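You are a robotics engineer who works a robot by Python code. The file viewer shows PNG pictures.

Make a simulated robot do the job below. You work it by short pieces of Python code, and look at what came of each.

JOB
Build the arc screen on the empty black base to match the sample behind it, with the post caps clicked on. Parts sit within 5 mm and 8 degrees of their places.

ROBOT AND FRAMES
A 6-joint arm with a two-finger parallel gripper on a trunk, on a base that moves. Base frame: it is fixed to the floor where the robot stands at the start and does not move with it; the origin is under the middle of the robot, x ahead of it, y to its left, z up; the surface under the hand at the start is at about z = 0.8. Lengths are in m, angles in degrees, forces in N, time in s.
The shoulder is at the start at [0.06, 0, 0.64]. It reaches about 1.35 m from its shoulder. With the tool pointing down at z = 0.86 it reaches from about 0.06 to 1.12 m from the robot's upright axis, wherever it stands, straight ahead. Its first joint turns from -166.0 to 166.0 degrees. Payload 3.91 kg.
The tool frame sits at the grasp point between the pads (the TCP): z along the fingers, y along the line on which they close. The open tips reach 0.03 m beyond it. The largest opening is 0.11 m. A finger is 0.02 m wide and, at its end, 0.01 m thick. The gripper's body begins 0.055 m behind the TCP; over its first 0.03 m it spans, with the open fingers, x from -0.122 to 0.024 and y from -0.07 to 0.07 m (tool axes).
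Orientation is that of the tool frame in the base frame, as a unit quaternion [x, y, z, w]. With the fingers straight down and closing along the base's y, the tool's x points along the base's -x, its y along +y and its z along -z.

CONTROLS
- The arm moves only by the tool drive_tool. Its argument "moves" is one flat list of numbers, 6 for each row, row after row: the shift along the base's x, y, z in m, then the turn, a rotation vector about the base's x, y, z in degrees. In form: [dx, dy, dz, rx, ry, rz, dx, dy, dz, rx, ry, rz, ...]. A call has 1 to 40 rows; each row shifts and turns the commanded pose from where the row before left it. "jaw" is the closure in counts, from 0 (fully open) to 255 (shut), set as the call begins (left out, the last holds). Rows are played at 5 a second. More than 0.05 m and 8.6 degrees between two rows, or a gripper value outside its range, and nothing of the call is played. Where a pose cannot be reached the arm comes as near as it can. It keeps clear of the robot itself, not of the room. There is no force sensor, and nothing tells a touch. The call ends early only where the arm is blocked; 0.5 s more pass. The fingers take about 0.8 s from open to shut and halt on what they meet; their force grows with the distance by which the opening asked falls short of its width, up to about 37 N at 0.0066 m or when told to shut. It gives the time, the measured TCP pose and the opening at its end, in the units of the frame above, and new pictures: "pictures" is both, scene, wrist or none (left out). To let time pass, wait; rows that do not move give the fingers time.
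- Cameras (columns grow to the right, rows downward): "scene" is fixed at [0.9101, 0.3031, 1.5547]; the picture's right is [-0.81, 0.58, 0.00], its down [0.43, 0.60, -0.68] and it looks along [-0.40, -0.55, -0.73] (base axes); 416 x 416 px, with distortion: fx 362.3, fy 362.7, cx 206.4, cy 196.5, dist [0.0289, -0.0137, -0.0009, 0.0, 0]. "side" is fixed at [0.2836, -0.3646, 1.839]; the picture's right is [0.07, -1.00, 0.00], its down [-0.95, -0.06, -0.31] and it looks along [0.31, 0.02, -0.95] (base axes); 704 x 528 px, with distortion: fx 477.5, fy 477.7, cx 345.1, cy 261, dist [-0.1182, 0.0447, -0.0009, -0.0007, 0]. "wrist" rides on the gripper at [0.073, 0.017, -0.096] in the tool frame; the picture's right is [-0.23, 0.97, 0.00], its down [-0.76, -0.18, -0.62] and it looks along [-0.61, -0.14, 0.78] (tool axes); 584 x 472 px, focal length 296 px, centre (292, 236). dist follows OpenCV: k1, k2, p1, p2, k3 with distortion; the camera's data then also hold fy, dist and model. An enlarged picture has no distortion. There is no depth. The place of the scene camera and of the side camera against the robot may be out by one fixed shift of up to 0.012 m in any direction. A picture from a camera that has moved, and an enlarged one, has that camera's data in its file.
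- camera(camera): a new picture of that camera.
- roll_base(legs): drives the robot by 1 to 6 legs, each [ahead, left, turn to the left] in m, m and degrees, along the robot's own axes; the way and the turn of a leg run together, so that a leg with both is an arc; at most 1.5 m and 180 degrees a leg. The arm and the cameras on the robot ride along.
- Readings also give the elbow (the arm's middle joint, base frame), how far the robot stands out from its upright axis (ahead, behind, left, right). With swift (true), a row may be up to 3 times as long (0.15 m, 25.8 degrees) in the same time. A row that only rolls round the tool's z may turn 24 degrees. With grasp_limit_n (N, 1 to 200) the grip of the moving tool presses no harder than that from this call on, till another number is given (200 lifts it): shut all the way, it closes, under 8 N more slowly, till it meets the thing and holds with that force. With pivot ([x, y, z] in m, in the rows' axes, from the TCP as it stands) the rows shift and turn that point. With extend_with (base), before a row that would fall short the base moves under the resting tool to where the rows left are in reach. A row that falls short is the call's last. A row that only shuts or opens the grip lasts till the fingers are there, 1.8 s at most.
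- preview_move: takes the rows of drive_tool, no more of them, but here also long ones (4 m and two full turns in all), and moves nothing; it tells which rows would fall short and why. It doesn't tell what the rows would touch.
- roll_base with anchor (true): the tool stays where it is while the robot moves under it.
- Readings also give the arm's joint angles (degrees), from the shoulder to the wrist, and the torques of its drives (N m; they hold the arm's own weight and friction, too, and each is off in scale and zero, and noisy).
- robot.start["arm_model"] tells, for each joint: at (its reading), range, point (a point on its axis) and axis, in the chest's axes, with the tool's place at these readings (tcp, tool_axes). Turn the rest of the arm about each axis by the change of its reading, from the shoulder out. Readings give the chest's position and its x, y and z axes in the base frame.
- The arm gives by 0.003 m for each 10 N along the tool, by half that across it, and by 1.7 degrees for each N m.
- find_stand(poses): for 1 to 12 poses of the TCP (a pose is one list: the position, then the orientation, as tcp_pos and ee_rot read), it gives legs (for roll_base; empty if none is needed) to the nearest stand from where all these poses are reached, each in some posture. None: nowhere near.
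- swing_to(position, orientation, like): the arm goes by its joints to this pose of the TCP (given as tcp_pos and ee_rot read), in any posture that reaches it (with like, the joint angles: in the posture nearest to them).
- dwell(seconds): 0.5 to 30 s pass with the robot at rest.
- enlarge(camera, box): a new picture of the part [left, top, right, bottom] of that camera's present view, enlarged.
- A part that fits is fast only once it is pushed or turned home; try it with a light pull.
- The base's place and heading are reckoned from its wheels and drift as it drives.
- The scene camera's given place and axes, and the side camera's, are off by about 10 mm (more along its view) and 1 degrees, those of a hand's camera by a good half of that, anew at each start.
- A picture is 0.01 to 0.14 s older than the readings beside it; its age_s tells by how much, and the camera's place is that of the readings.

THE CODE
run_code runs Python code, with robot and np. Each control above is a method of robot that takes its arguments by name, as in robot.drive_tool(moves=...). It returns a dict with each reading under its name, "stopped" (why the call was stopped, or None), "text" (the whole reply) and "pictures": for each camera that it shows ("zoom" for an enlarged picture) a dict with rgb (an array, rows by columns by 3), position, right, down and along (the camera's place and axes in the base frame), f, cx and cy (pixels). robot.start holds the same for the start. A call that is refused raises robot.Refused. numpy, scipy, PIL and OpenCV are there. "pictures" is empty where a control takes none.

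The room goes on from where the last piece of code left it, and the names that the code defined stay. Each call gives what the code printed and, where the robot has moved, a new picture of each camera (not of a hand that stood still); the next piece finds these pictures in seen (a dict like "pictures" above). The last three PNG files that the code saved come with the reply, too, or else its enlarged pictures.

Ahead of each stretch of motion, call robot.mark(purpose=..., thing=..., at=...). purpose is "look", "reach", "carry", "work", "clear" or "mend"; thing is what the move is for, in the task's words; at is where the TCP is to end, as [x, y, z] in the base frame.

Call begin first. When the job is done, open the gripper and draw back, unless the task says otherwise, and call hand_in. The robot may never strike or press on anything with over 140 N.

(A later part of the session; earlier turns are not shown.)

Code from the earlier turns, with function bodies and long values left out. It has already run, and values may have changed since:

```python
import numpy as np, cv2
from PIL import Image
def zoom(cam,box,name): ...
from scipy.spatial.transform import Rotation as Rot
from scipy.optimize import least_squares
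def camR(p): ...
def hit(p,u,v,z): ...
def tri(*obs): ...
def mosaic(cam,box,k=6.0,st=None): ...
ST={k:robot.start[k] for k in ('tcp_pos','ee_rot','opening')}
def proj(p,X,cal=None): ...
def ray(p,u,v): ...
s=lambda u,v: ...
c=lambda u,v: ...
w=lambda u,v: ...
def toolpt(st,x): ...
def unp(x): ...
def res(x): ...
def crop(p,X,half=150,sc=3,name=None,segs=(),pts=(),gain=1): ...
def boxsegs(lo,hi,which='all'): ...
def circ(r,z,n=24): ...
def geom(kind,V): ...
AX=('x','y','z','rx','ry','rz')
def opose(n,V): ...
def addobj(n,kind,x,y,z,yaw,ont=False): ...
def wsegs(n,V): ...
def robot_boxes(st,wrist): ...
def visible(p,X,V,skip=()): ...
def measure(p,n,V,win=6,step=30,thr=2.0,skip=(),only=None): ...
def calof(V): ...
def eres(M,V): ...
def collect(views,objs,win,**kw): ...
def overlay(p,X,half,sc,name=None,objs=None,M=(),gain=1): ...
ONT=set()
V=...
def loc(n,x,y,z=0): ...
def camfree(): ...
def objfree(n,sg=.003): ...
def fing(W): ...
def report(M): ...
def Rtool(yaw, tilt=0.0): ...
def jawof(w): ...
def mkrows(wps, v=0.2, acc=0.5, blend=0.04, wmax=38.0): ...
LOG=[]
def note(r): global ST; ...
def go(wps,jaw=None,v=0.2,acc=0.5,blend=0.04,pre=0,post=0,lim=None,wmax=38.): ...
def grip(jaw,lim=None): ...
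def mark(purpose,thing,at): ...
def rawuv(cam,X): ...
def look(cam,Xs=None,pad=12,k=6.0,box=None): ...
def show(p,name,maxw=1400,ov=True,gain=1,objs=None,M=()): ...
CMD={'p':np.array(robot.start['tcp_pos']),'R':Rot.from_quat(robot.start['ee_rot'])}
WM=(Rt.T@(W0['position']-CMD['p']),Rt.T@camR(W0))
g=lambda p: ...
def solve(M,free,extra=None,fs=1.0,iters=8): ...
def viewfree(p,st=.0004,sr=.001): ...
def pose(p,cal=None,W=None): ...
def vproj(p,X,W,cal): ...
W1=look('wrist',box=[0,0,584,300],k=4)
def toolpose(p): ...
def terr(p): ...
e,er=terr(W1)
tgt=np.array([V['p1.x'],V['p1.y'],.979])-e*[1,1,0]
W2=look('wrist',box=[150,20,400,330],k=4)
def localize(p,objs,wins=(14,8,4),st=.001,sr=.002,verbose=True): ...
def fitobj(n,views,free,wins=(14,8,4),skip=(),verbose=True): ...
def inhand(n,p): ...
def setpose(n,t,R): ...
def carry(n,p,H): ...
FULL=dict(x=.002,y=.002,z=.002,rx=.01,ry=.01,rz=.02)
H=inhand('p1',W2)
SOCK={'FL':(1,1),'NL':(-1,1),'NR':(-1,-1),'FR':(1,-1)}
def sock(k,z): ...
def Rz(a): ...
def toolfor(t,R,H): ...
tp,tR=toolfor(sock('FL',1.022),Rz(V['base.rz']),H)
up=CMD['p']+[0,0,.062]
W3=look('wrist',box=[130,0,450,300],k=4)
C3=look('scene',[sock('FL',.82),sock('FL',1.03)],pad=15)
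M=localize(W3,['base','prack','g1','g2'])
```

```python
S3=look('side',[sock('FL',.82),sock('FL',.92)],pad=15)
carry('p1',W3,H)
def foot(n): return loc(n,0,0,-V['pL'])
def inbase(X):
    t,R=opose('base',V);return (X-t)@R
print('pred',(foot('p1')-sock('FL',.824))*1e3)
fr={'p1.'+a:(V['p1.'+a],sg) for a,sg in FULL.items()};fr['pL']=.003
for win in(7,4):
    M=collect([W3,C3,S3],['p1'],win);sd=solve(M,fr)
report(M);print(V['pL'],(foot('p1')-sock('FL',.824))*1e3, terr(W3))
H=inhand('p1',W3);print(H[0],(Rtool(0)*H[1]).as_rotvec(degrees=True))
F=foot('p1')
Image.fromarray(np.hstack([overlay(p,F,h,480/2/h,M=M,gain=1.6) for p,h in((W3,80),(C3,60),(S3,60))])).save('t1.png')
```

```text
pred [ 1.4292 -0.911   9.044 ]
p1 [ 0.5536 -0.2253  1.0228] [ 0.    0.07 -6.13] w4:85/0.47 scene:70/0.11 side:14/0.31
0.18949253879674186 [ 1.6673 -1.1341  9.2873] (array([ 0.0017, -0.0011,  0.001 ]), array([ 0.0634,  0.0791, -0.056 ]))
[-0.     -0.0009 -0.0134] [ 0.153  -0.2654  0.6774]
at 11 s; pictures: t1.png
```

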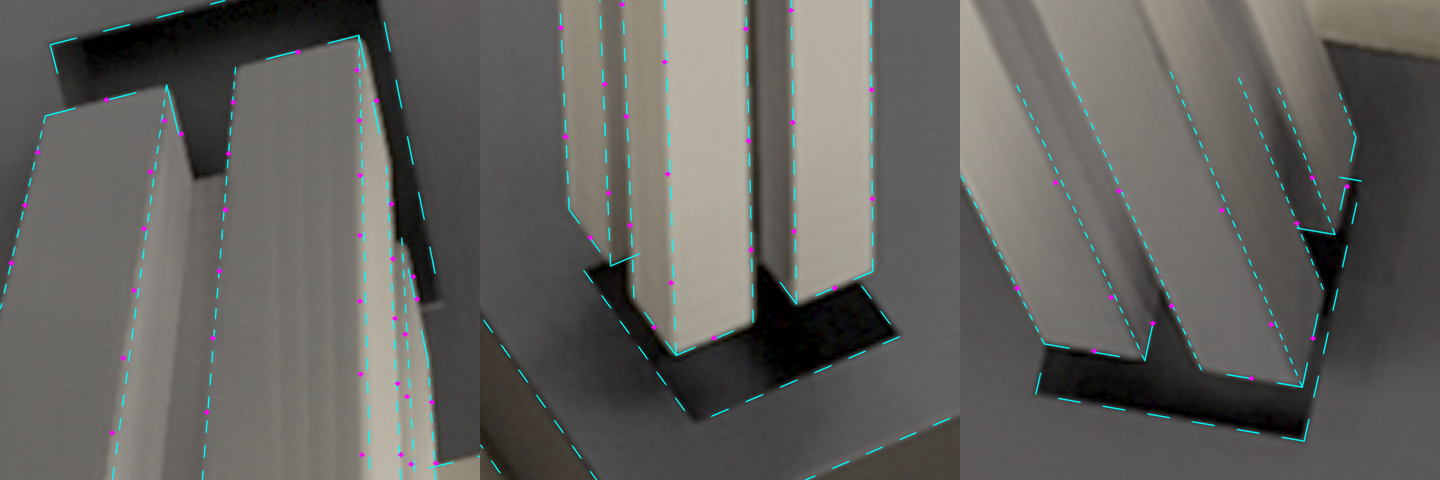

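```python
def postcheck(n,k,H,side=False):
    F0=sock(k,.824)
    W=look('wrist',box=[170,20,400,260],k=4)
    carry(n,W,H);localize(W,[o for o in ['base','prack','g1','g2','kL','qrack']+PLACED if o!=n],wins=(12,6,4));carry(n,W,H)
    vs=[W,look('scene',[F0,F0+[0,0,.13]],pad=10)]
    if side: vs.append(look('side',[F0,F0+[0,0,.05]],pad=10))
    M=fitobj(n,vs,dict(x=.001,y=.001,z=.001,rx=.006,ry=.006,rz=.01),wins=(9,6,4))
    F=foot(n);print('foot mm',(F-F0)*1e3,'tool err',terr(W))
    Image.fromarray(np.hstack([overlay(p,F,h,480/2/h,M=M,gain=1.6) for p,h in zip(vs,(90,60,60))])).save('t1.png')
    return W,inhand(n,W),F-F0
PLACED=[]
d=foot('p1')-sock('FL',.824)
tp=CMD['p']-d+[0,0,.002]
mark('carry','first post to the far left socket',tp)
go([(tp,Rz(np.radians(-.2))*CMD['R'])],v=.03,acc=.05,post=2)
W,H,d=postcheck('p1','FL',H,True)
```

```text
t 12.0 tcp [0.5499, -0.2227, 1.0022] err mm [-0.4 -0.5  1.1] deg [ 0.08 -0.03 -0.05] open 0.0236 stop None tq [-0.19, -17.72, -0.89, -19.89, 0.11, -0.18, -0.21]
w5 n 45 med 0.1 d [-0.06 -0.01 -0.01  0.18  0.12 -0.06] sd [0.07 0.09 0.05 0.33 0.25 0.36]
p1 [ 0.5504 -0.223   1.0154] [-0.08  0.05 -6.07] w5:85/0.59 scene:65/0.16 side:13/0.35
  sd {'x': 0.1, 'y': 0.06, 'z': 0.16, 'rx': 0.03, 'ry': 0.04, 'rz': 0.18}
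foot mm [-1.463   0.9451  1.8903] tool err (array([-0.0001,  0.0002,  0.0013]), array([-0.0302,  0.0388,  0.1434]))
at 12 s; pictures: scene, wrist, side, t1.png
```

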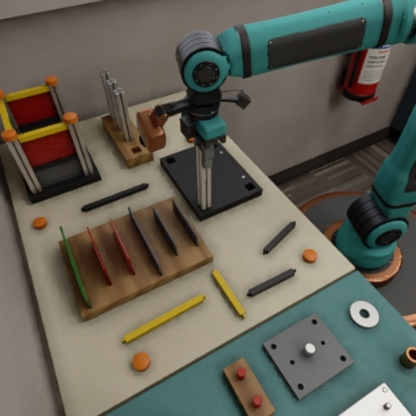

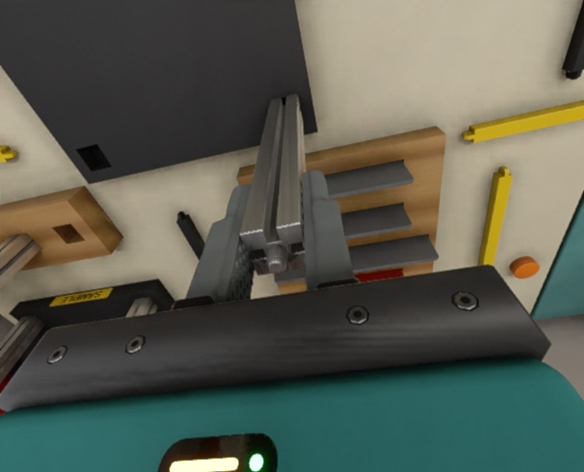

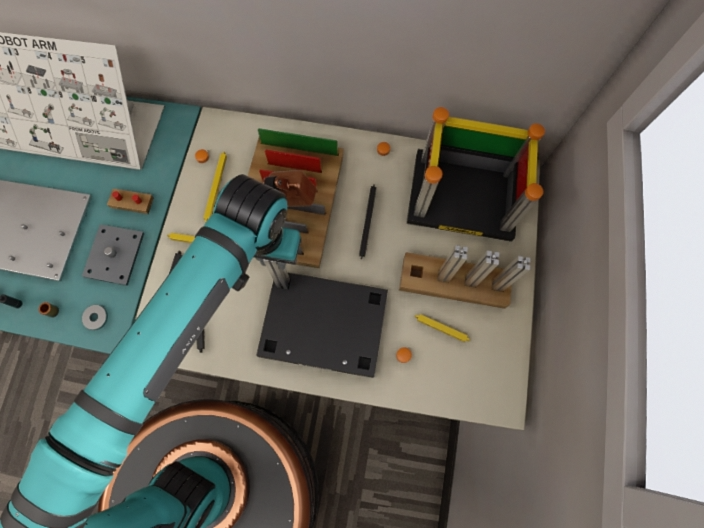

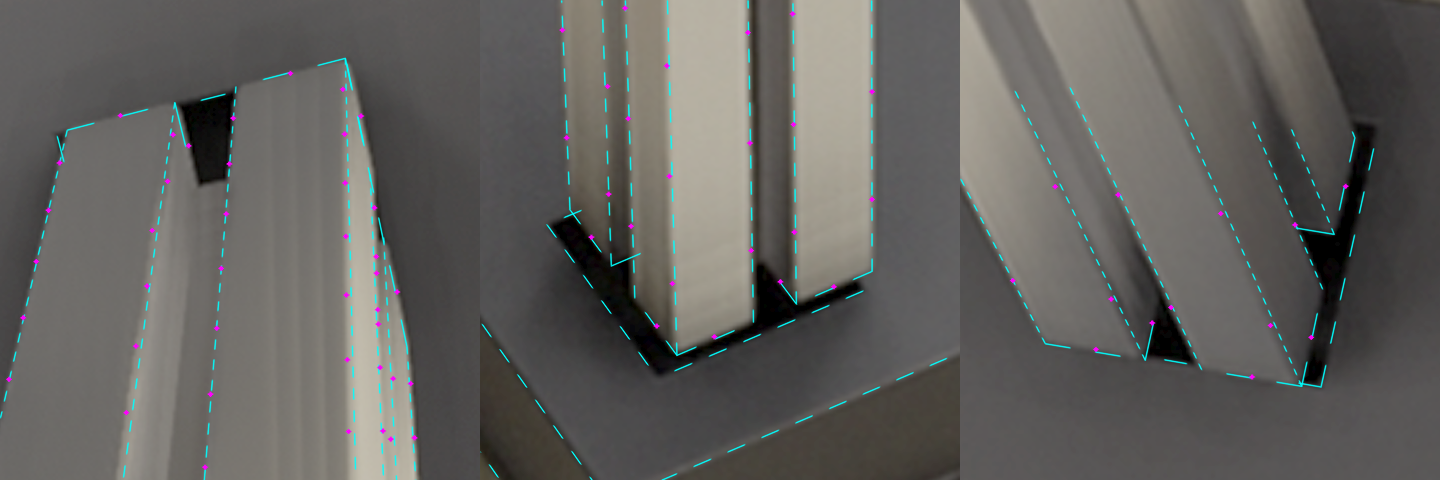

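```python
AM=robot.start['arm_model'];CH0=np.array(robot.start['chest position']);CHR=np.array(robot.start['chest axes']).T
JI=[0,1,3,4,5,6]
def fk(q):
    R=np.eye(3);t=np.zeros(3)
    for j,a in zip(JI,q):
        ax=np.array(AM['axis'][j]);ax/=np.linalg.norm(ax);pt=np.array(AM['point'][j]);Q=Rot.from_rotvec(ax*np.radians(a-AM['at'][j])).as_matrix()
        t=t+R@(pt-Q@pt);R=R@Q
    return CH0+CHR@(t+R@AM['tcp']),Rot.from_matrix(CHR@R@np.array(AM['tool_axes']).T)
def ik(p,R,q0=None):
    q0=np.array(ST['q'])[JI] if q0 is None else q0
    def f(q):
        t,Q=fk(q);return np.r_[t-p,.3*(Q*R.inv()).as_rotvec()]
    return least_squares(f,q0,method='lm').x
for i,(cp,cR,st) in enumerate(LOG): print(i,'cmd q',ik(cp,cR).round(2),'read',np.array(st['q'])[JI],'tq',np.array(st['tq'])[JI])
for Wv,i in((W1,2),(W2,4),(W3,5),(W,6)):
    t,R=toolpose(Wv);print(i,'joint err',(ik(t,R)-ik(*LOG[i][:2])).round(3),'pos err',((t-LOG[i][0])*1e3).round(1))
```

```text
0 cmd q [ 43.82  14.22  74.65  -0.    91.13 -36.92] read [ 44.1  13.8  74.7   0.3  91.2 -37.3] tq [  0.11 -32.37 -18.6    0.21  -0.37  -0.12]
1 cmd q [ 43.82  14.22  74.65  -0.    91.13 -36.92] read [ 44.1  13.9  74.7   0.3  91.1 -37.2] tq [ -0.06 -33.54 -18.35   0.19  -0.12  -0.13]
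2 cmd q [ 43.82  14.22  74.65  -0.    91.13 -36.92] read [ 44.1  13.9  74.7   0.3  91.2 -37.2] tq [ -0.12 -33.2  -18.72   0.18  -0.31  -0.12]
3 cmd q [ 43.69  13.99  82.9   -0.16  83.13 -36.82] read [ 43.9  13.6  82.9  -0.2  83.3 -37. ] tq [  0.5  -32.96 -18.77   0.21  -0.18  -0.22]
4 cmd q [ 43.69  13.99  82.9   -0.16  83.13 -36.82] read [ 43.8  13.7  82.8  -0.3  83.5 -36.9] tq [ -0.05 -33.23 -19.6    0.11  -0.25  -0.07]
5 cmd q [ 24.24  -5.31 102.32  -0.28  83.17 -17.46] read [ 24.5  -5.3 102.   -0.2  83.4 -17.6] tq [ -0.15 -18.34 -19.4    0.15  -0.26  -0.21]
6 cmd q [ 24.2   -5.47 103.24  -0.27  82.41 -17.21] read [ 24.4  -5.7 103.1  -0.2  82.6 -17.5] tq [ -0.19 -17.72 -19.89   0.11  -0.18  -0.21]
2 joint err [ 0.07  -0.051  0.06   0.154 -0.02  -0.133] pos err [-0.6  0.1  0.1]
4 joint err [-0.094 -0.037 -0.129 -0.24   0.292  0.118] pos err [-0.3  0.8  1.7]
5 joint err [ 0.044  0.221 -0.327  0.026  0.204  0.008] pos err [ 1.7 -1.1  1. ]
6 joint err [-0.034 -0.014 -0.121 -0.044  0.157 -0.104] pos err [-0.1  0.2  1.3]
at 12 s; pictures: none, as the robot has not moved
```

```python
tp=CMD['p']-d*[1,1,0]+[0,0,-.0005]
mark('carry','first post to the far left socket',tp)
go([(tp,Rz(np.radians(-.2))*CMD['R'])],v=.03,acc=.05,post=3)
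W,H,d=postcheck('p1','FL',H,False)
t,R=toolpose(W);print('joint err',(ik(t,R)-ik(CMD['p'],CMD['R'])).round(3),ik(CMD['p'],CMD['R']).round(2))
```

```text
t 13.3 tcp [0.5516, -0.224, 1.0034] err mm [-0.1 -0.8  2.8] deg [ 0.07 -0.15 -0.19] open 0.0236 stop None tq [0.25, -17.52, -0.36, -19.9, 0.17, -0.16, -0.24]
w6 n 48 med 0.11 d [-0.04 -0.07  0.03  1.18  1.15 -0.46] sd [0.08 0.09 0.05 0.31 0.25 0.34]
p1 [ 0.5518 -0.2237  1.0154] [-0.07  0.13 -6.26] w6:89/0.58 scene:65/0.14
  sd {'x': 0.1, 'y': 0.06, 'z': 0.15, 'rx': 0.03, 'ry': 0.05, 'rz': 0.17}
foot mm [-0.3425  0.2994  1.8583] tool err (array([-0.    ,  0.0004,  0.0017]), array([ 0.0083,  0.1578, -0.046 ]))
joint err [-0.06   0.023 -0.195 -0.057  0.32   0.112] [ 24.23  -5.3  103.12  -0.27  82.36 -17.04]
at 13 s; pictures: scene, wrist, side, t1.png
```

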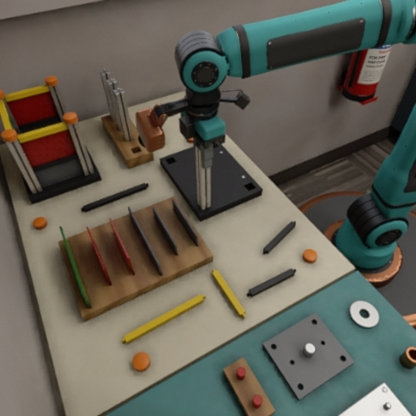

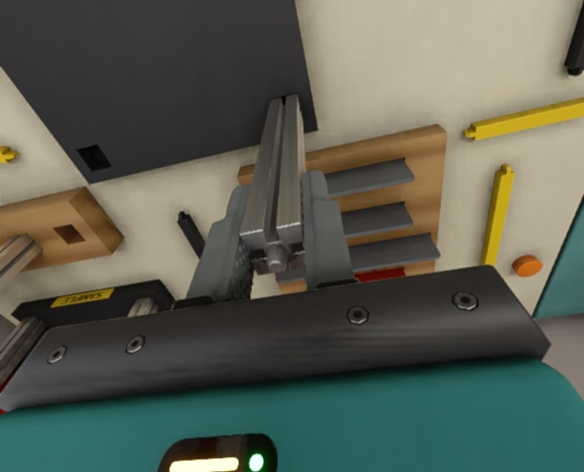

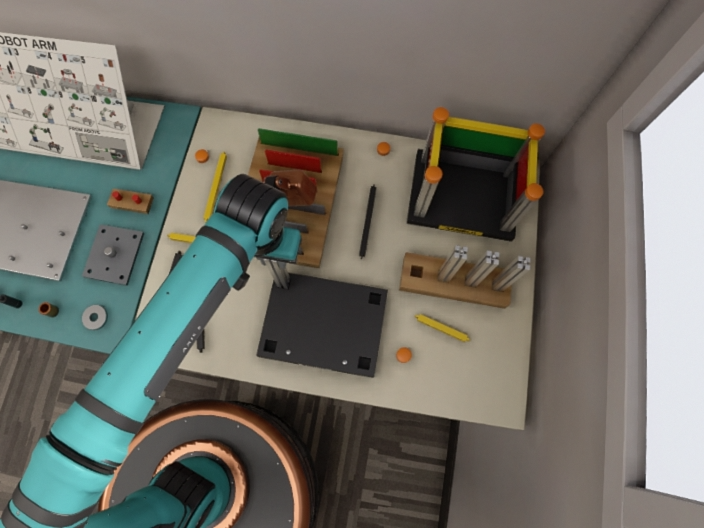

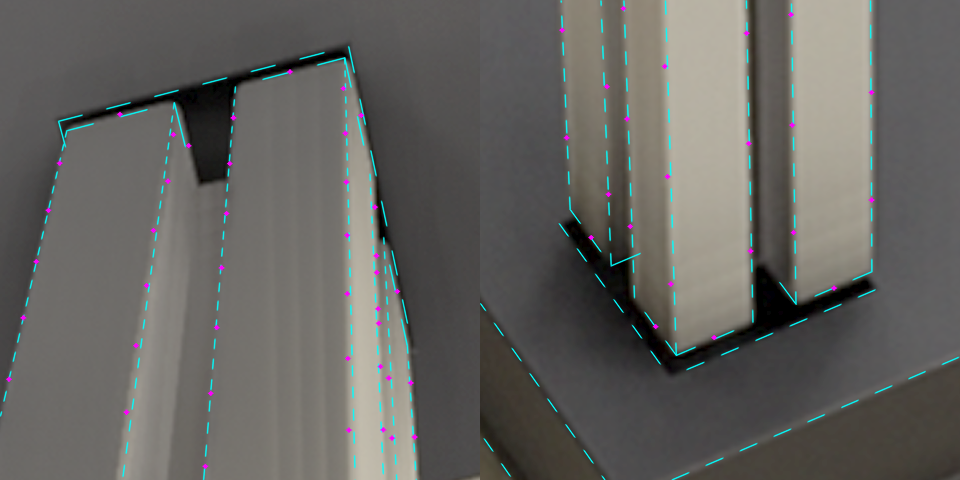

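```python
tp=CMD['p']-d*[1,1,0]+[0,0,-.008]
mark('carry','first post into the far left socket',tp-[0,0,.014])
r=go([(tp,None)],v=.03,acc=.08)
ez=r['tcp_pos'][2]-tp[2]
if ez<.0042:
    tp=tp-[0,0,.0139]
    r=go([(tp,None)],v=.04,acc=.1,post=2)
W,H2,d=postcheck('p1','FL',H,False);print(H[0],H2[0])
```

```text
t 14.5 tcp [0.553, -0.2231, 0.9955] err mm [0.9 0.4 2.9] deg [-0.05 -0.14 -0.19] open 0.0236 stop None tq [0.03, -17.48, -0.81, -19.58, 0.3, 0.07, -0.11]
t 15.7 tcp [0.5514, -0.2242, 0.9803] err mm [-0.7 -0.7  1.6] deg [-0.03  0.09 -0.3 ] open 0.0236 stop None tq [0.0, -17.21, -0.09, -20.61, 0.26, -0.1, -0.22]
w7 n 42 med 0.18 d [-0.01 -0.05 -0.01  1.02  0.71  0.56] sd [0.07 0.09 0.05 0.29 0.22 0.32]
p1 [ 0.5521 -0.2237  0.9928] [-0.15  0.06 -6.41] w7:68/0.55 scene:53/0.13
  sd {'x': 0.1, 'y': 0.07, 'z': 0.16, 'rx': 0.04, 'ry': 0.06, 'rz': 0.2}
foot mm [  0.174    0.0294 -20.6767] tool err (array([-0.0001,  0.0007,  0.0011]), array([-0.0329,  0.1322, -0.1687]))
[-0.0002 -0.0009 -0.0131] [-0.0002 -0.001  -0.0131]
at 16 s; pictures: scene, wrist, side, t1.png
```

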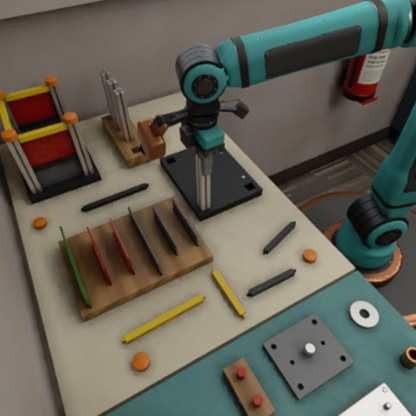

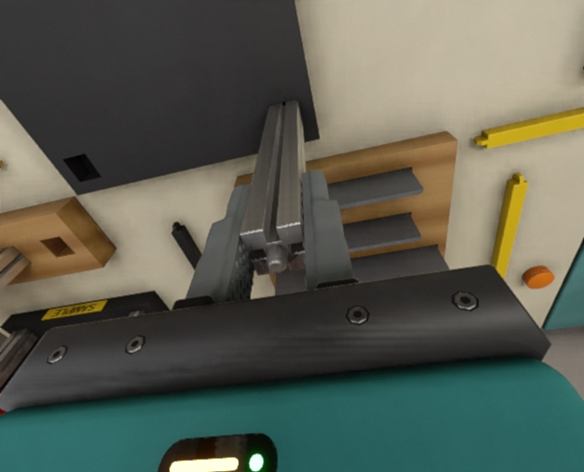

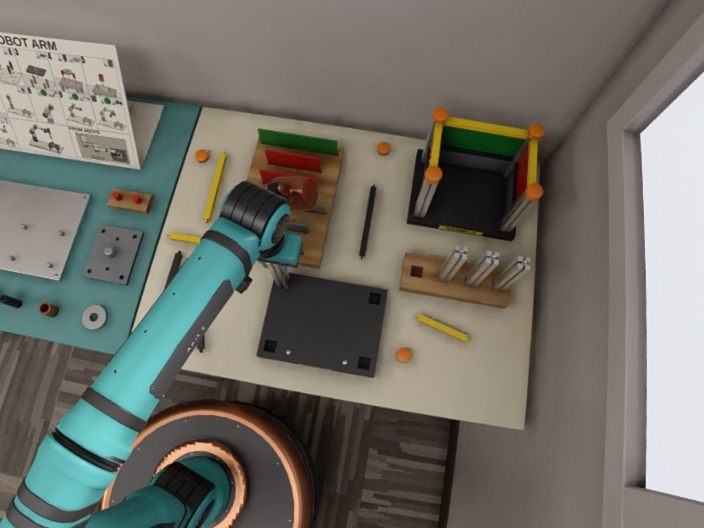

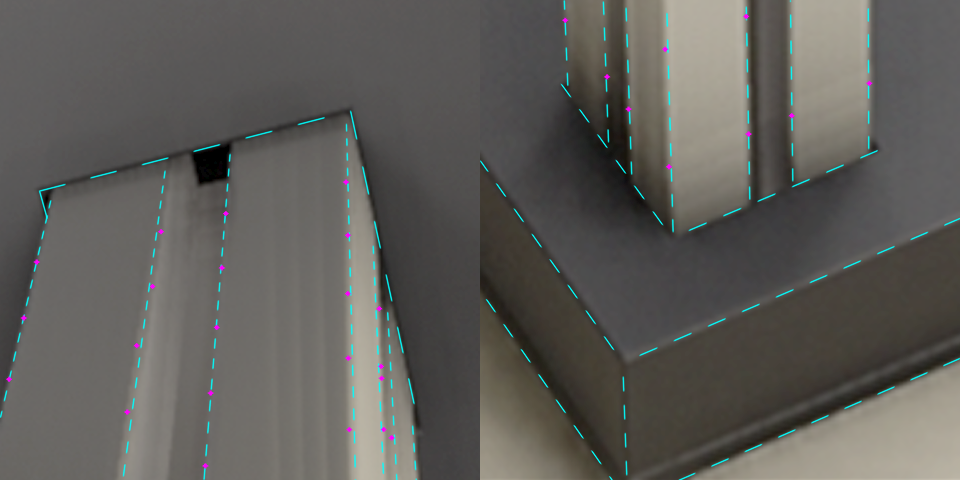

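```python
tp=CMD['p']+[0,0,-.006]
mark('work','press the first post home',tp)
r=go([(tp,None)],v=.02,acc=.08,post=1)
W,H2,d=postcheck('p1','FL',H,False);print(H[0],H2[0])
```

```text
t 16.6 tcp [0.551, -0.2224, 0.9811] err mm [-1.1  1.1  8.4] deg [-0.05 -0.14 -0.19] open 0.0236 stop None tq [0.19, -11.86, -1.29, -11.94, 0.32, 0.02, -0.24]
w8 n 42 med 0.22 d [-0.03 -0.03 -0.01 -0.38 -0.55 -0.25] sd [0.07 0.09 0.05 0.27 0.21 0.3 ]
p1 [ 0.5513 -0.2235  0.9932] [-0.13 -0.21 -6.22] w8:68/0.92 scene:52/0.20
  sd {'x': 0.1, 'y': 0.08, 'z': 0.16, 'rx': 0.04, 'ry': 0.06, 'rz': 0.2}
foot mm [  0.221    0.1265 -20.301 ] tool err (array([-0.0008,  0.0011,  0.0073]), array([-0.16  , -0.0493, -0.1578]))
[-0.0002 -0.0009 -0.0131] [-0.0001 -0.0013 -0.0133]
at 17 s; pictures: scene, wrist, side, t1.png
```

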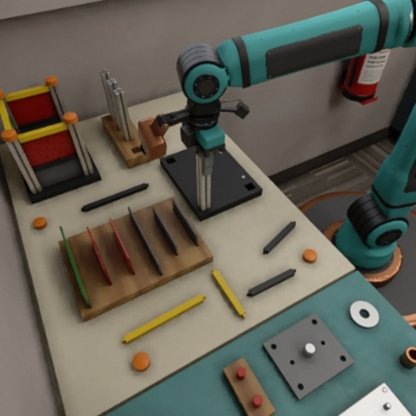

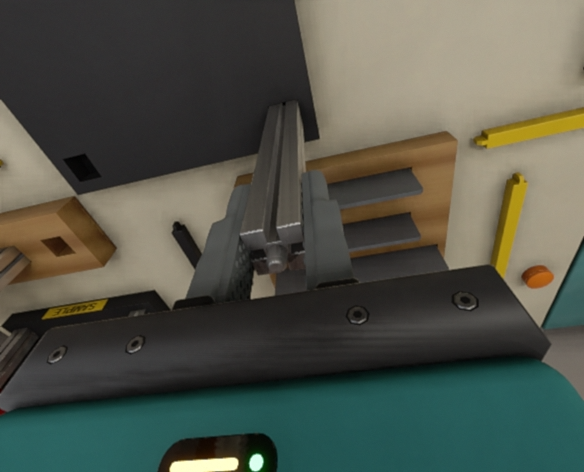

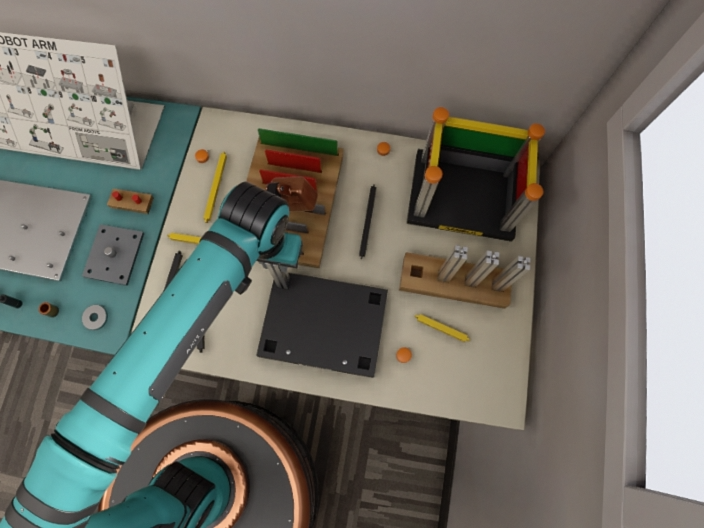

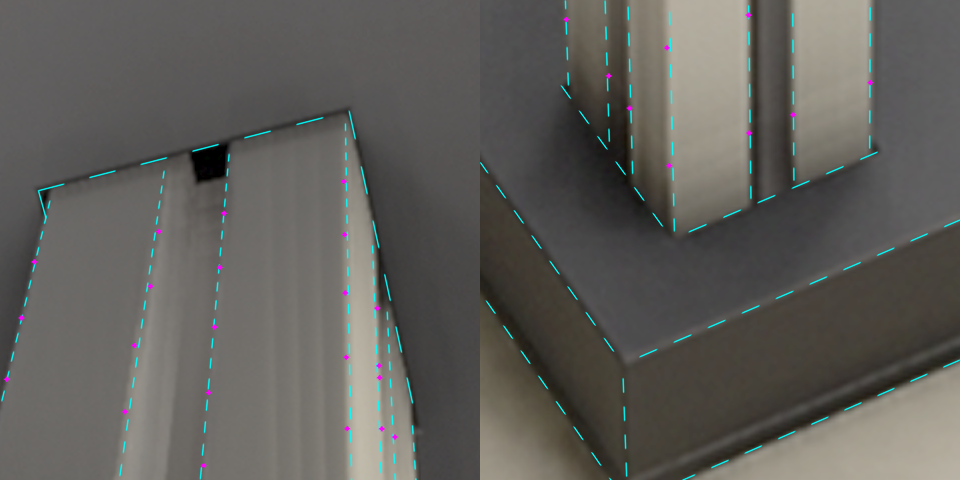

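```python
tp=CMD['p']+[0,0,.0073+.003]
mark('work','light pull on the first post',tp)
r=go([(tp,None)],v=.03,acc=.1,post=1)
W,H2,d=postcheck('p1','FL',H,False);print(H[0],H2[0])
```

```text
t 18.4 tcp [0.5518, -0.2235, 0.9866] err mm [-0.3 -0.   3.6] deg [ 0.18 -0.27 -0.07] open 0.0236 stop None tq [0.14, -18.22, -0.76, -19.39, -0.08, 0.1, -0.1]
w9 n 40 med 0.19 d [-0.1  -0.03  0.08  0.24  1.36 -0.54] sd [0.06 0.09 0.05 0.3  0.2  0.32]
p1 [ 0.5506 -0.2246  0.9989] [ 0.16 -0.34 -6.17] w9:79/0.79 scene:52/0.15
  sd {'x': 0.13, 'y': 0.07, 'z': 0.19, 'rx': 0.03, 'ry': 0.07, 'rz': 0.19}
foot mm [  0.0866  -0.0076 -14.6211] tool err (array([-0.0015,  0.0001,  0.0026]), array([ 0.1376, -0.1764, -0.152 ]))
[-0.0002 -0.0009 -0.0131] [-0.0001 -0.0012 -0.0132]
at 18 s; pictures: scene, wrist, side, t1.png
```

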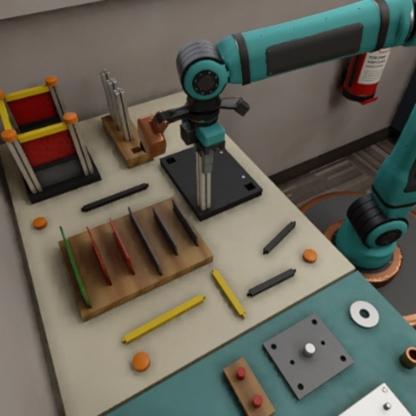

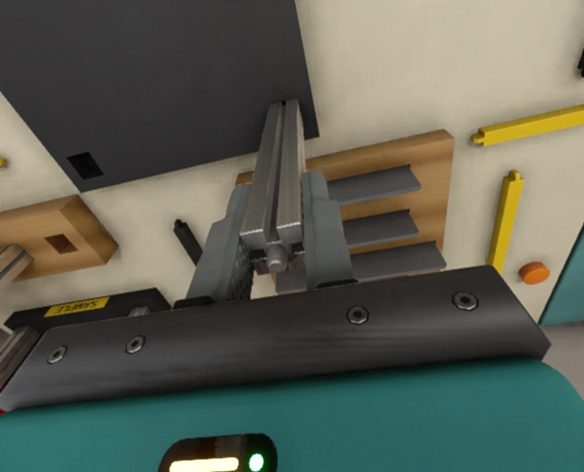

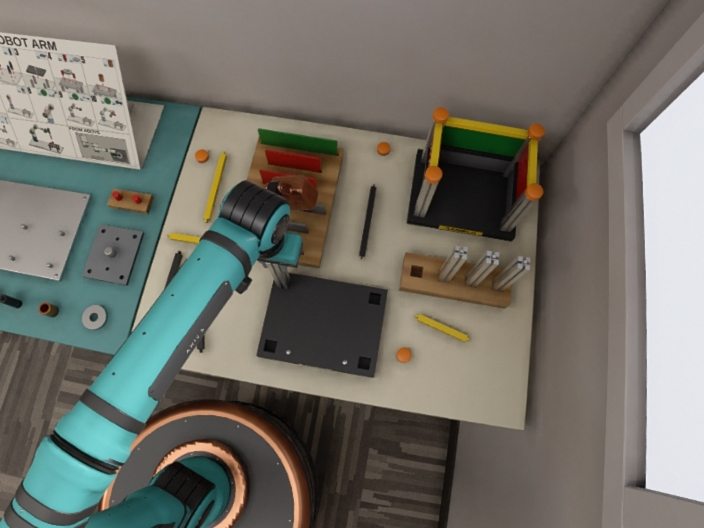

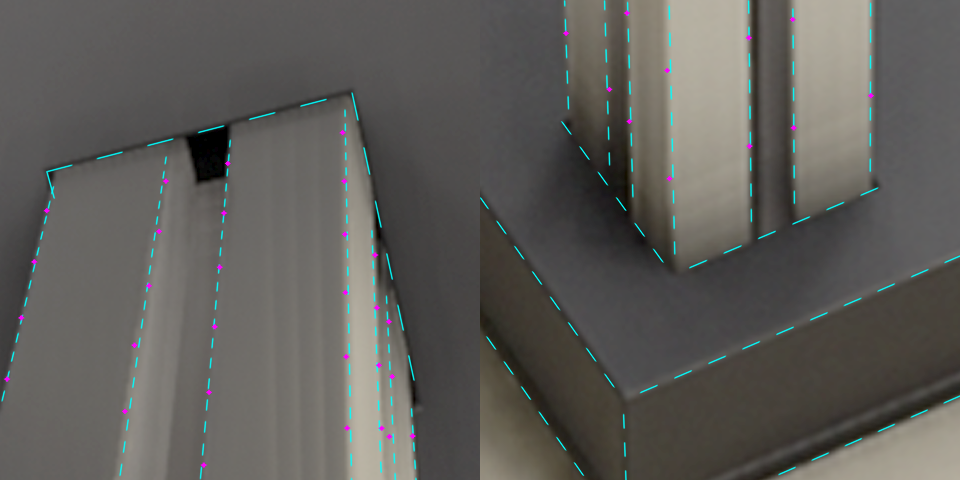

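```python
BIAS=np.array([-.0002,.0004,.0013])
tp=CMD['p']+[0,0,-.0055]
mark('work','seat the first post',tp)
go([(tp,None)],v=.03,acc=.1)
def seated(n,k): setpose(n,sock(k,.9935),Rz(V['base.rz']));PLACED.append(n)
def post_reach(n,prev):
    mark('clear',prev,CMD['p']+[0,0,.07])
    g=np.array([V[n+'.x'],V[n+'.y']+.0009,.9805])-BIAS;R=Rtool(-6.85)
    grip(jawof(.044))
    mark('reach',n.replace('p','post '),g)
    go([(np.r_[CMD['p'][:2],1.075],None,.035),(np.r_[g[:2],1.075],R,.035),(g,R)],v=.2,acc=.4,post=3)
seated('p1','FL')
post_reach('p2','first post')
W=look('wrist',box=[170,20,400,300],k=4);localize(W,['qrack','base','kL'],wins=(14,8));localize(W,['qrack','base','kL','p3','p2'],wins=(8,4));print(terr(W),inhand('p2',W)[0]);show(W,'t1.png',900);
```

```text
t 19.3 tcp [0.5518, -0.2244, 0.9806] err mm [-0.3 -0.9  3.1] deg [ 0.3  -0.05 -0.19] open 0.0236 stop None tq [-0.09, -17.95, -0.56, -19.76, -0.14, -0.06, -0.24]
t 20.2 tcp [0.551, -0.2237, 0.9794] err mm [-1.1 -0.2  1.9] deg [ 0.07 -0.15 -0.07] open 0.0438 stop None tq [-0.15, -16.5, -1.93, -18.76, 0.14, -0.15, -0.06]
t 24.1 tcp [0.5846, -0.5691, 0.9795] err mm [-1.3  0.4  0.3] deg [-0.01 -0.23 -0.03] open 0.0438 stop None tq [0.01, -36.29, -0.92, -18.41, 0.2, -0.17, -0.23]
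w10 n 26 med 0.35 d [ 0.03 -0.01  0.03  0.12  0.99 -0.2 ] sd [0.11 0.1  0.07 0.3  0.67 0.52]
w10 n 164 med 0.48 d [ 0.08 -0.08 -0.02 -0.12  1.23  0.2 ] sd [0.03 0.03 0.03 0.09 0.05 0.12]
(array([-0.0002,  0.0017, -0.0005]), array([ 0.0081, -0.2359,  0.0945])) [-0.0003 -0.0021 -0.0152]
at 24 s; pictures: scene, wrist, side, t1.png
```

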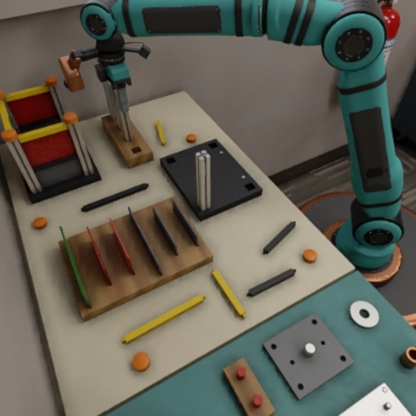

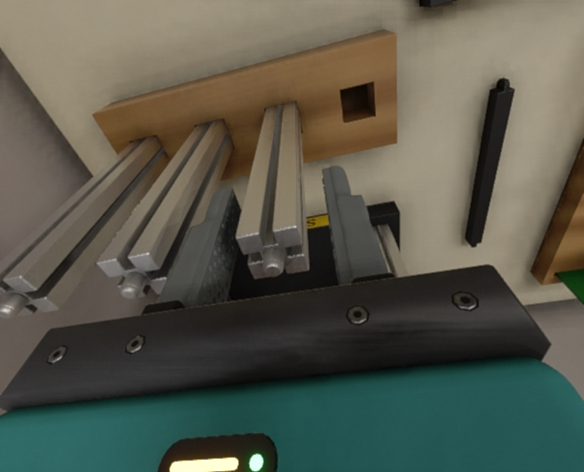

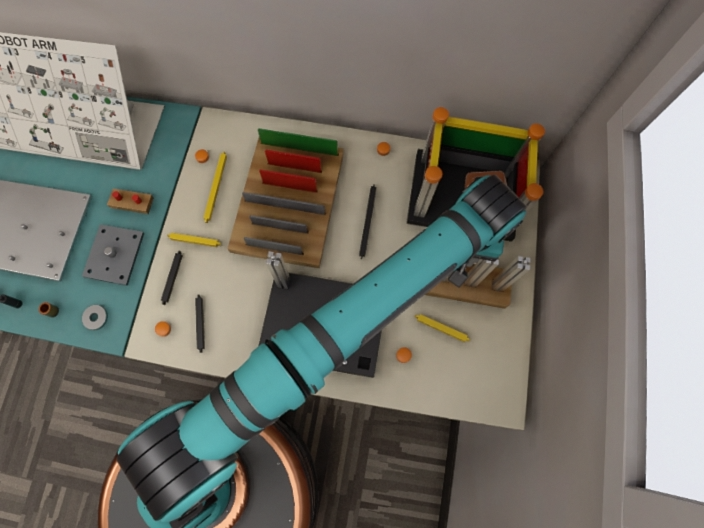

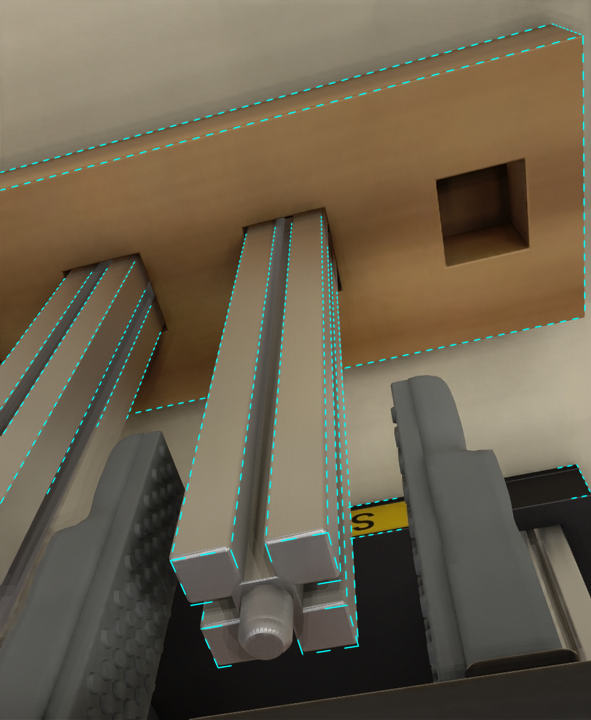

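```python
BIAS=np.array([-.0001,.0005,.0013])
def post_carry(n,k,H,name):
    grip(255)
    H=(np.array([H[0][0],-.001,H[0][2]]),Rtool(0).inv()*Rot.from_rotvec([.15,(Rtool(0)*H[1]).as_rotvec(degrees=True)[1],.4],degrees=True))
    tp,tR=toolfor(sock(k,.824+V['pL']+.004),Rz(V['base.rz']),H);tp=tp-BIAS
    up=CMD['p']+[0,0,.064]
    mark('carry',name,tp)
    go([(up,None,.022),(np.r_[tp[:2],up[2]-.005],tR,.025),(tp,tR)],v=.2,acc=.35,post=6)
    return postcheck(n,k,H)
W,H,d=post_carry('p2','NL',inhand('p2',W),'second post to the near left socket');print(H[0],(Rtool(0)*H[1]).as_rotvec(degrees=True))
```

```text
t 24.7 tcp [0.5841, -0.5696, 0.98] err mm [-1.8 -0.1  0.8] deg [-0.13 -0.34 -0.03] open 0.0241 stop None tq [-0.09, -35.83, -1.28, -17.97, 0.24, 0.08, -0.15]
t 29.0 tcp [0.41, -0.2101, 1.0029] err mm [-2.8 -2.2  1.9] deg [ 0.16 -0.07 -0.01] open 0.0241 stop None tq [0.17, -6.86, -0.76, -18.93, 0.1, -0.26, -0.2]
w11 n 29 med 0.29 d [-0.   -0.07  0.    0.23 -0.03  0.5 ] sd [0.11 0.09 0.07 0.28 0.35 0.53]
p2 [ 0.4111 -0.21    1.0171] [-0.06  0.01 -6.57] w11:87/0.67 scene:60/0.29
  sd {'x': 0.12, 'y': 0.07, 'z': 0.18, 'rx': 0.03, 'ry': 0.06, 'rz': 0.19}
foot mm [-1.779  -1.7708  3.62  ] tool err (array([-0.0021, -0.001 ,  0.0017]), array([0.0757, 0.1088, 0.1841]))
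[-0.0005 -0.001  -0.0144] [0.024  0.0769 0.1167]
at 29 s; pictures: scene, wrist, side, t1.png
```

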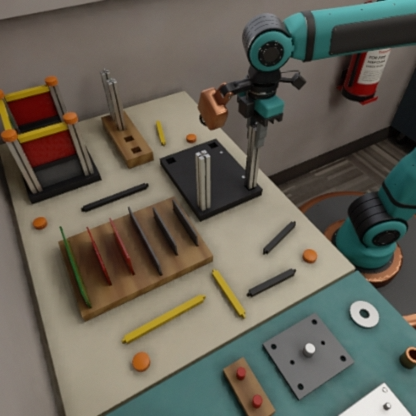

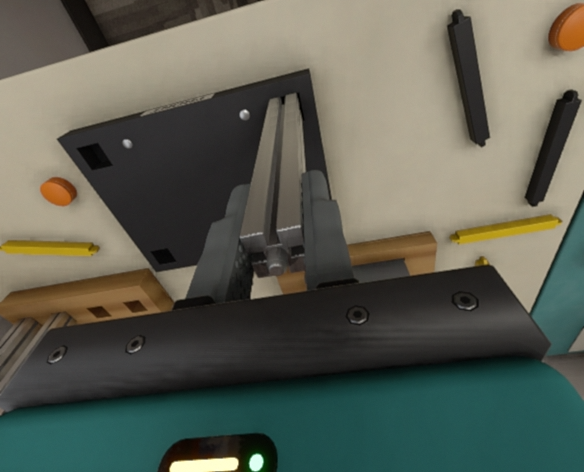

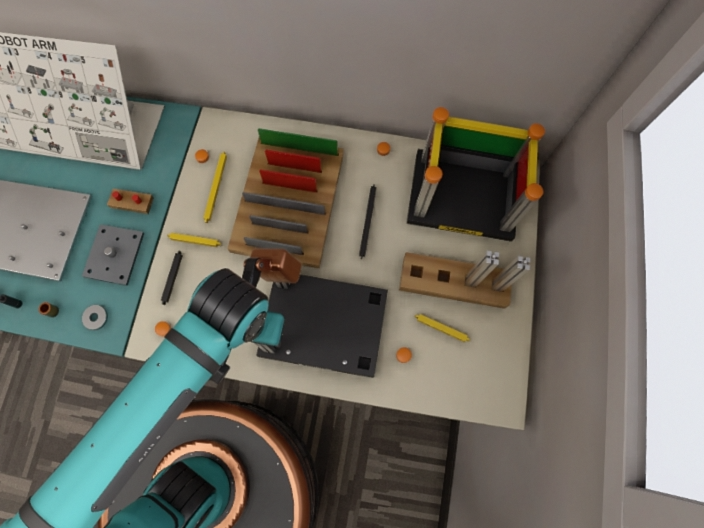

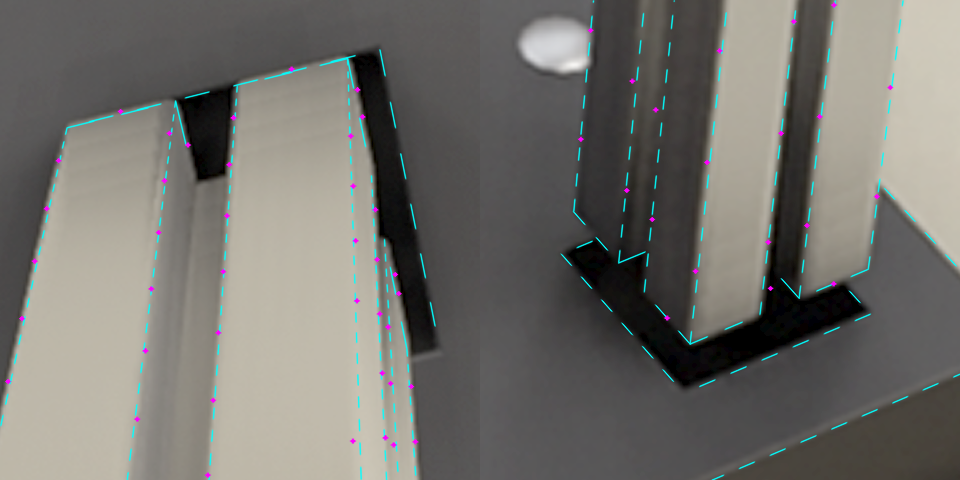

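```python
JE=[]
def jerr(W):
    t,R=toolpose(W);qc=ik(CMD['p'],CMD['R']);e=ik(t,R)-qc;JE.append((qc,e));print('cmd q',qc.round(2),'joint err',e.round(3))
jerr(W)
tp=CMD['p']-d*[.6,.6,0]+[0,0,-.0018]
mark('carry','second post to the near left socket',tp)
go([(tp,None)],v=.03,acc=.05,post=3)
W,H,d=postcheck('p2','NL',H);jerr(W)
```

```text
cmd q [ 30.4  -18.21 114.22  -0.07  83.77 -23.51] joint err [ 0.277 -0.087 -0.113  0.011  0.331 -0.463]
t 30.4 tcp [0.4119, -0.2068, 1.0014] err mm [-2.   0.1  2.2] deg [ 0.16 -0.07 -0.01] open 0.0241 stop None tq [0.6, -7.61, -0.63, -19.21, 0.18, -0.18, -0.16]
w12 n 33 med 0.09 d [ 0.05 -0.06 -0.04 -0.4   0.81  0.69] sd [0.1  0.09 0.07 0.28 0.34 0.58]
p2 [ 0.4127 -0.2073  1.0146] [ 0.03 -0.06 -6.62] w12:86/0.70 scene:66/0.32
  sd {'x': 0.12, 'y': 0.06, 'z': 0.17, 'rx': 0.03, 'ry': 0.06, 'rz': 0.19}
foot mm [0.141  1.2104 1.063 ] tool err (array([-0.0014,  0.0006,  0.0008]), array([0.1739, 0.011 , 0.1524]))
cmd q [ 30.19 -18.17 114.38  -0.07  83.58 -23.31] joint err [ 0.104 -0.119  0.005  0.146  0.211 -0.272]
at 30 s; pictures: scene, wrist, side, t1.png
```

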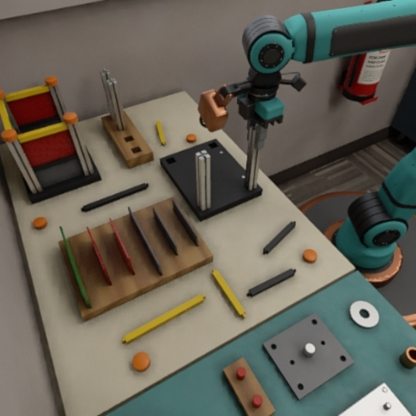

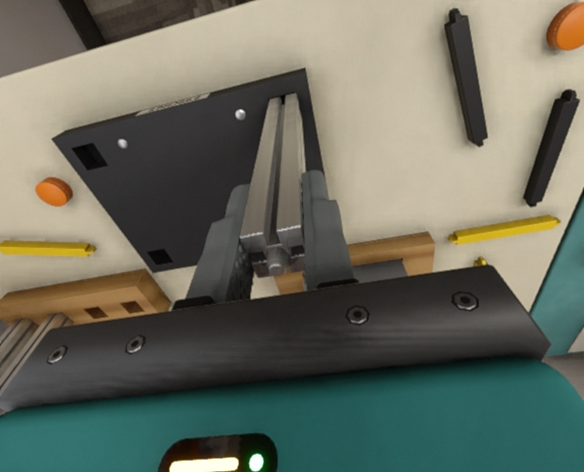

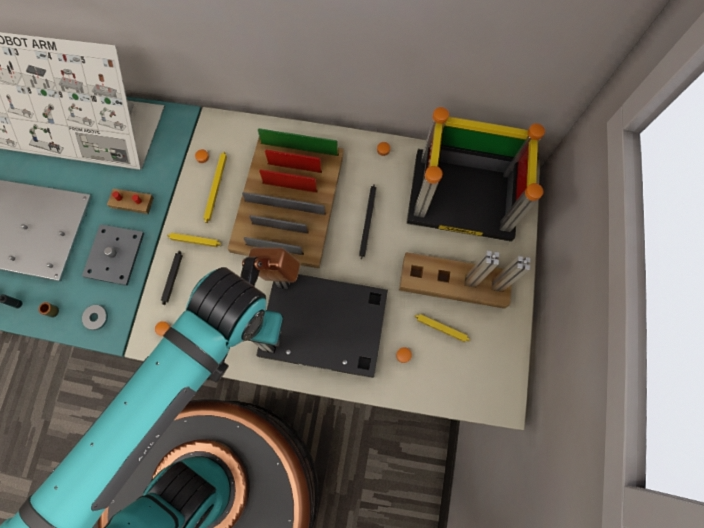

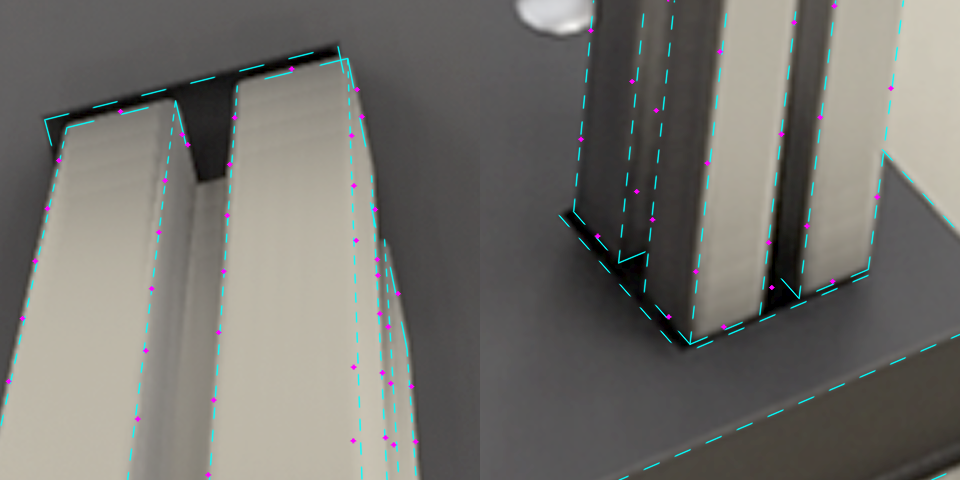

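```python
def post_insert(n,k,H,d,name,g=1.0):
    e0=toolpose(W)[0][2]-CMD['p'][2]
    a=CMD['p']-d*[g,g,0];zs=CMD['p'][2]-d[2]-.0205
    mark('carry',name,[a[0],a[1],zs])
    b=a-[0,0,d[2]+.006]
    r=go([(a,None,.0004),(b,None)],v=.012,acc=.05)
    if r['tcp_pos'][2]-b[2]-e0>.0035: print('NOT IN');return False
    r=go([([a[0],a[1],zs-.002],None)],v=.04,acc=.1,post=1)
    return True
ok=post_insert('p2','NL',H,d,'second post into the near left socket')
W,H2,d=postcheck('p2','NL',H);jerr(W)
```

```text
t 31.8 tcp [0.4119, -0.2058, 0.9929] err mm [-1.8  2.3  0.8] deg [ 0.05  0.05 -0.01] open 0.0241 stop None tq [0.22, -6.79, -0.69, -19.64, 0.25, -0.12, -0.27]
t 33.0 tcp [0.4135, -0.2074, 0.9794] err mm [-0.2  0.7  3.8] deg [ 0.04 -0.06 -0.01] open 0.0241 stop None tq [-0.05, -6.5, -0.94, -17.82, 0.22, -0.26, -0.24]
w13 n 32 med 0.29 d [-0.01 -0.11  0.05  0.63  0.64  0.27] sd [0.1  0.09 0.07 0.24 0.3  0.6 ]
p2 [ 0.4129 -0.208   0.9924] [-0.07 -0.12 -6.79] w13:69/0.66 scene:51/0.30
  sd {'x': 0.11, 'y': 0.07, 'z': 0.15, 'rx': 0.03, 'ry': 0.07, 'rz': 0.21}
foot mm [  0.4324   0.1262 -21.0906] tool err (array([-0.0012,  0.0011,  0.0023]), array([ 0.043 , -0.0493,  0.0891]))
cmd q [ 30.35 -18.01 116.72  -0.07  81.07 -23.46] joint err [-0.016 -0.183 -0.102  0.063  0.264 -0.082]
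at 33 s; pictures: scene, wrist, side, t1.png
```

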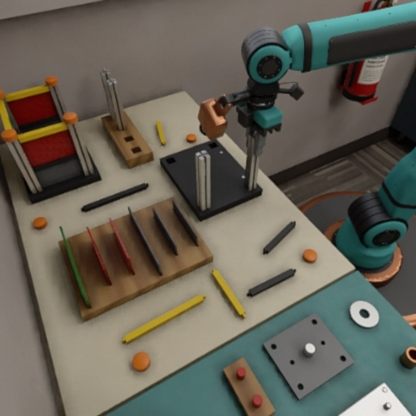

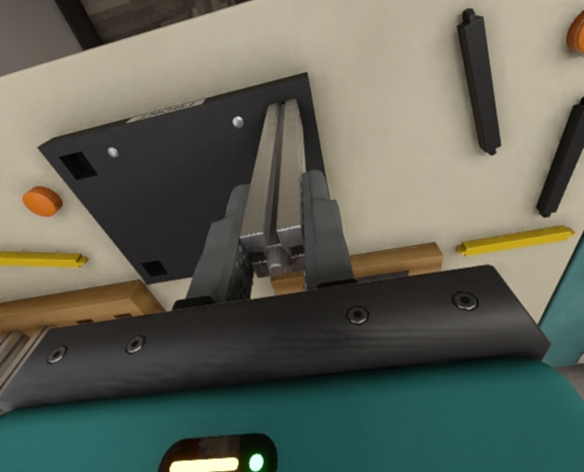

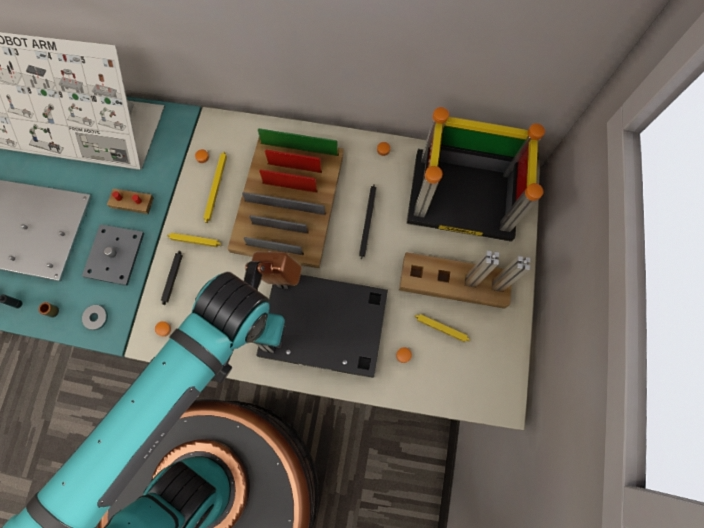

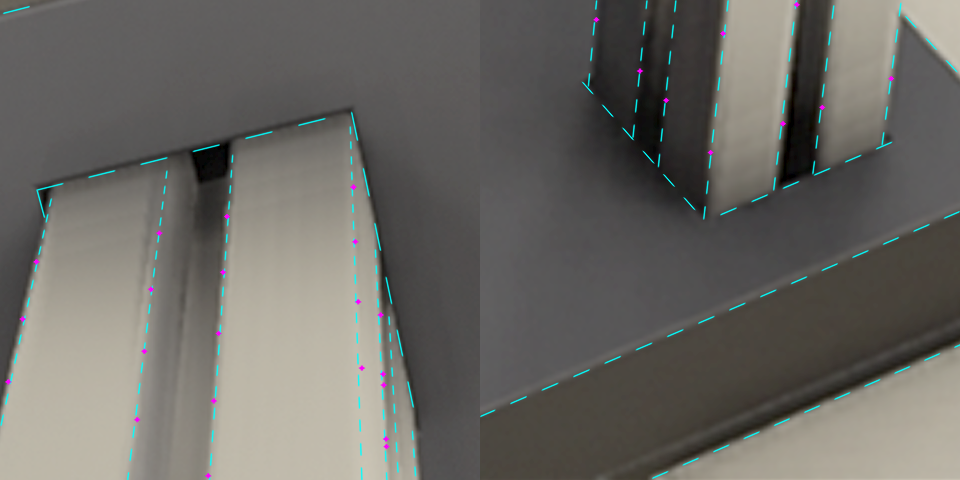

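```python
def go2(parts,jaw=None,pre=0,post=0,lim=None):
    sv=dict(CMD);allr=[np.zeros((pre,6))]
    for wps,kw in parts:
        rows,p,R=mkrows(wps,**kw);allr.append(rows);CMD['p']=p;CMD['R']=R
    rows=np.vstack(allr+[np.zeros((post,6))]);kw={}
    if jaw is not None: kw['jaw']=jaw
    if lim is not None: kw['grasp_limit_n']=lim
    if len(rows)>40: CMD.update(sv);raise RuntimeError('too many rows %d'%len(rows))
    try: r=robot.drive_tool(moves=[float(x) for x in rows.ravel()],**kw)
    except Exception: CMD.update(sv);raise
    note(r)
    if r['stopped']: print(r['text']);raise RuntimeError('stopped')
    return r
def post_reach(n,prev):
    mark('clear',prev,CMD['p']+[0,0,.07])
    g=np.array([V[n+'.x'],V[n+'.y']+.0009,.9805])-[-.0003,.0012,-.0003];R=Rtool(-6.85)
    grip(jawof(.044))
    mark('reach',n.replace('p','post '),g)
    go([(np.r_[CMD['p'][:2],1.075],None,.035),(np.r_[g[:2],1.075],R,.035),(g,R)],v=.2,acc=.4,post=3)
seated('p2','NL')
post_reach('p3','second post')
W=look('wrist',box=[170,20,400,300],k=4);localize(W,['qrack','base','kL'],wins=(14,8));localize(W,['qrack','base','kL','p3','p4'],wins=(8,4));print(terr(W),inhand('p3',W)[0]);jerr(W);show(W,'t1.png',700);
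```

```text
t 33.6 tcp [0.413, -0.2082, 0.9774] err mm [-0.7 -0.1  1.8] deg [ 0.16 -0.07 -0.01] open 0.0439 stop None tq [0.33, -6.31, -0.66, -18.8, 0.2, -0.2, -0.24]
t 38.1 tcp [0.5756, -0.6296, 0.9818] err mm [-3.6  0.2  1. ] deg [-0.01 -0.23 -0.03] open 0.0439 stop None tq [0.25, -39.97, -0.99, -19.18, 0.3, -0.2, -0.15]
w14 n 28 med 0.18 d [ 0.01  0.   -0.02  0.56  0.08 -0.35] sd [0.11 0.1  0.07 0.3  0.46 0.54]
w14 n 157 med 0.56 d [ 0.01  0.03 -0.06  0.67 -0.   -0.64] sd [0.02 0.03 0.04 0.09 0.05 0.13]
(array([-0.003 ,  0.0008, -0.0004]), array([-0.0431, -0.1971,  0.1009])) [-0.0028 -0.0001 -0.0135]
cmd q [ 50.49  22.12  71.22  -0.    86.67 -43.63] joint err [ 0.163 -0.336  0.539  0.125 -0.361 -0.271]
at 38 s; pictures: scene, wrist, side, t1.png
```

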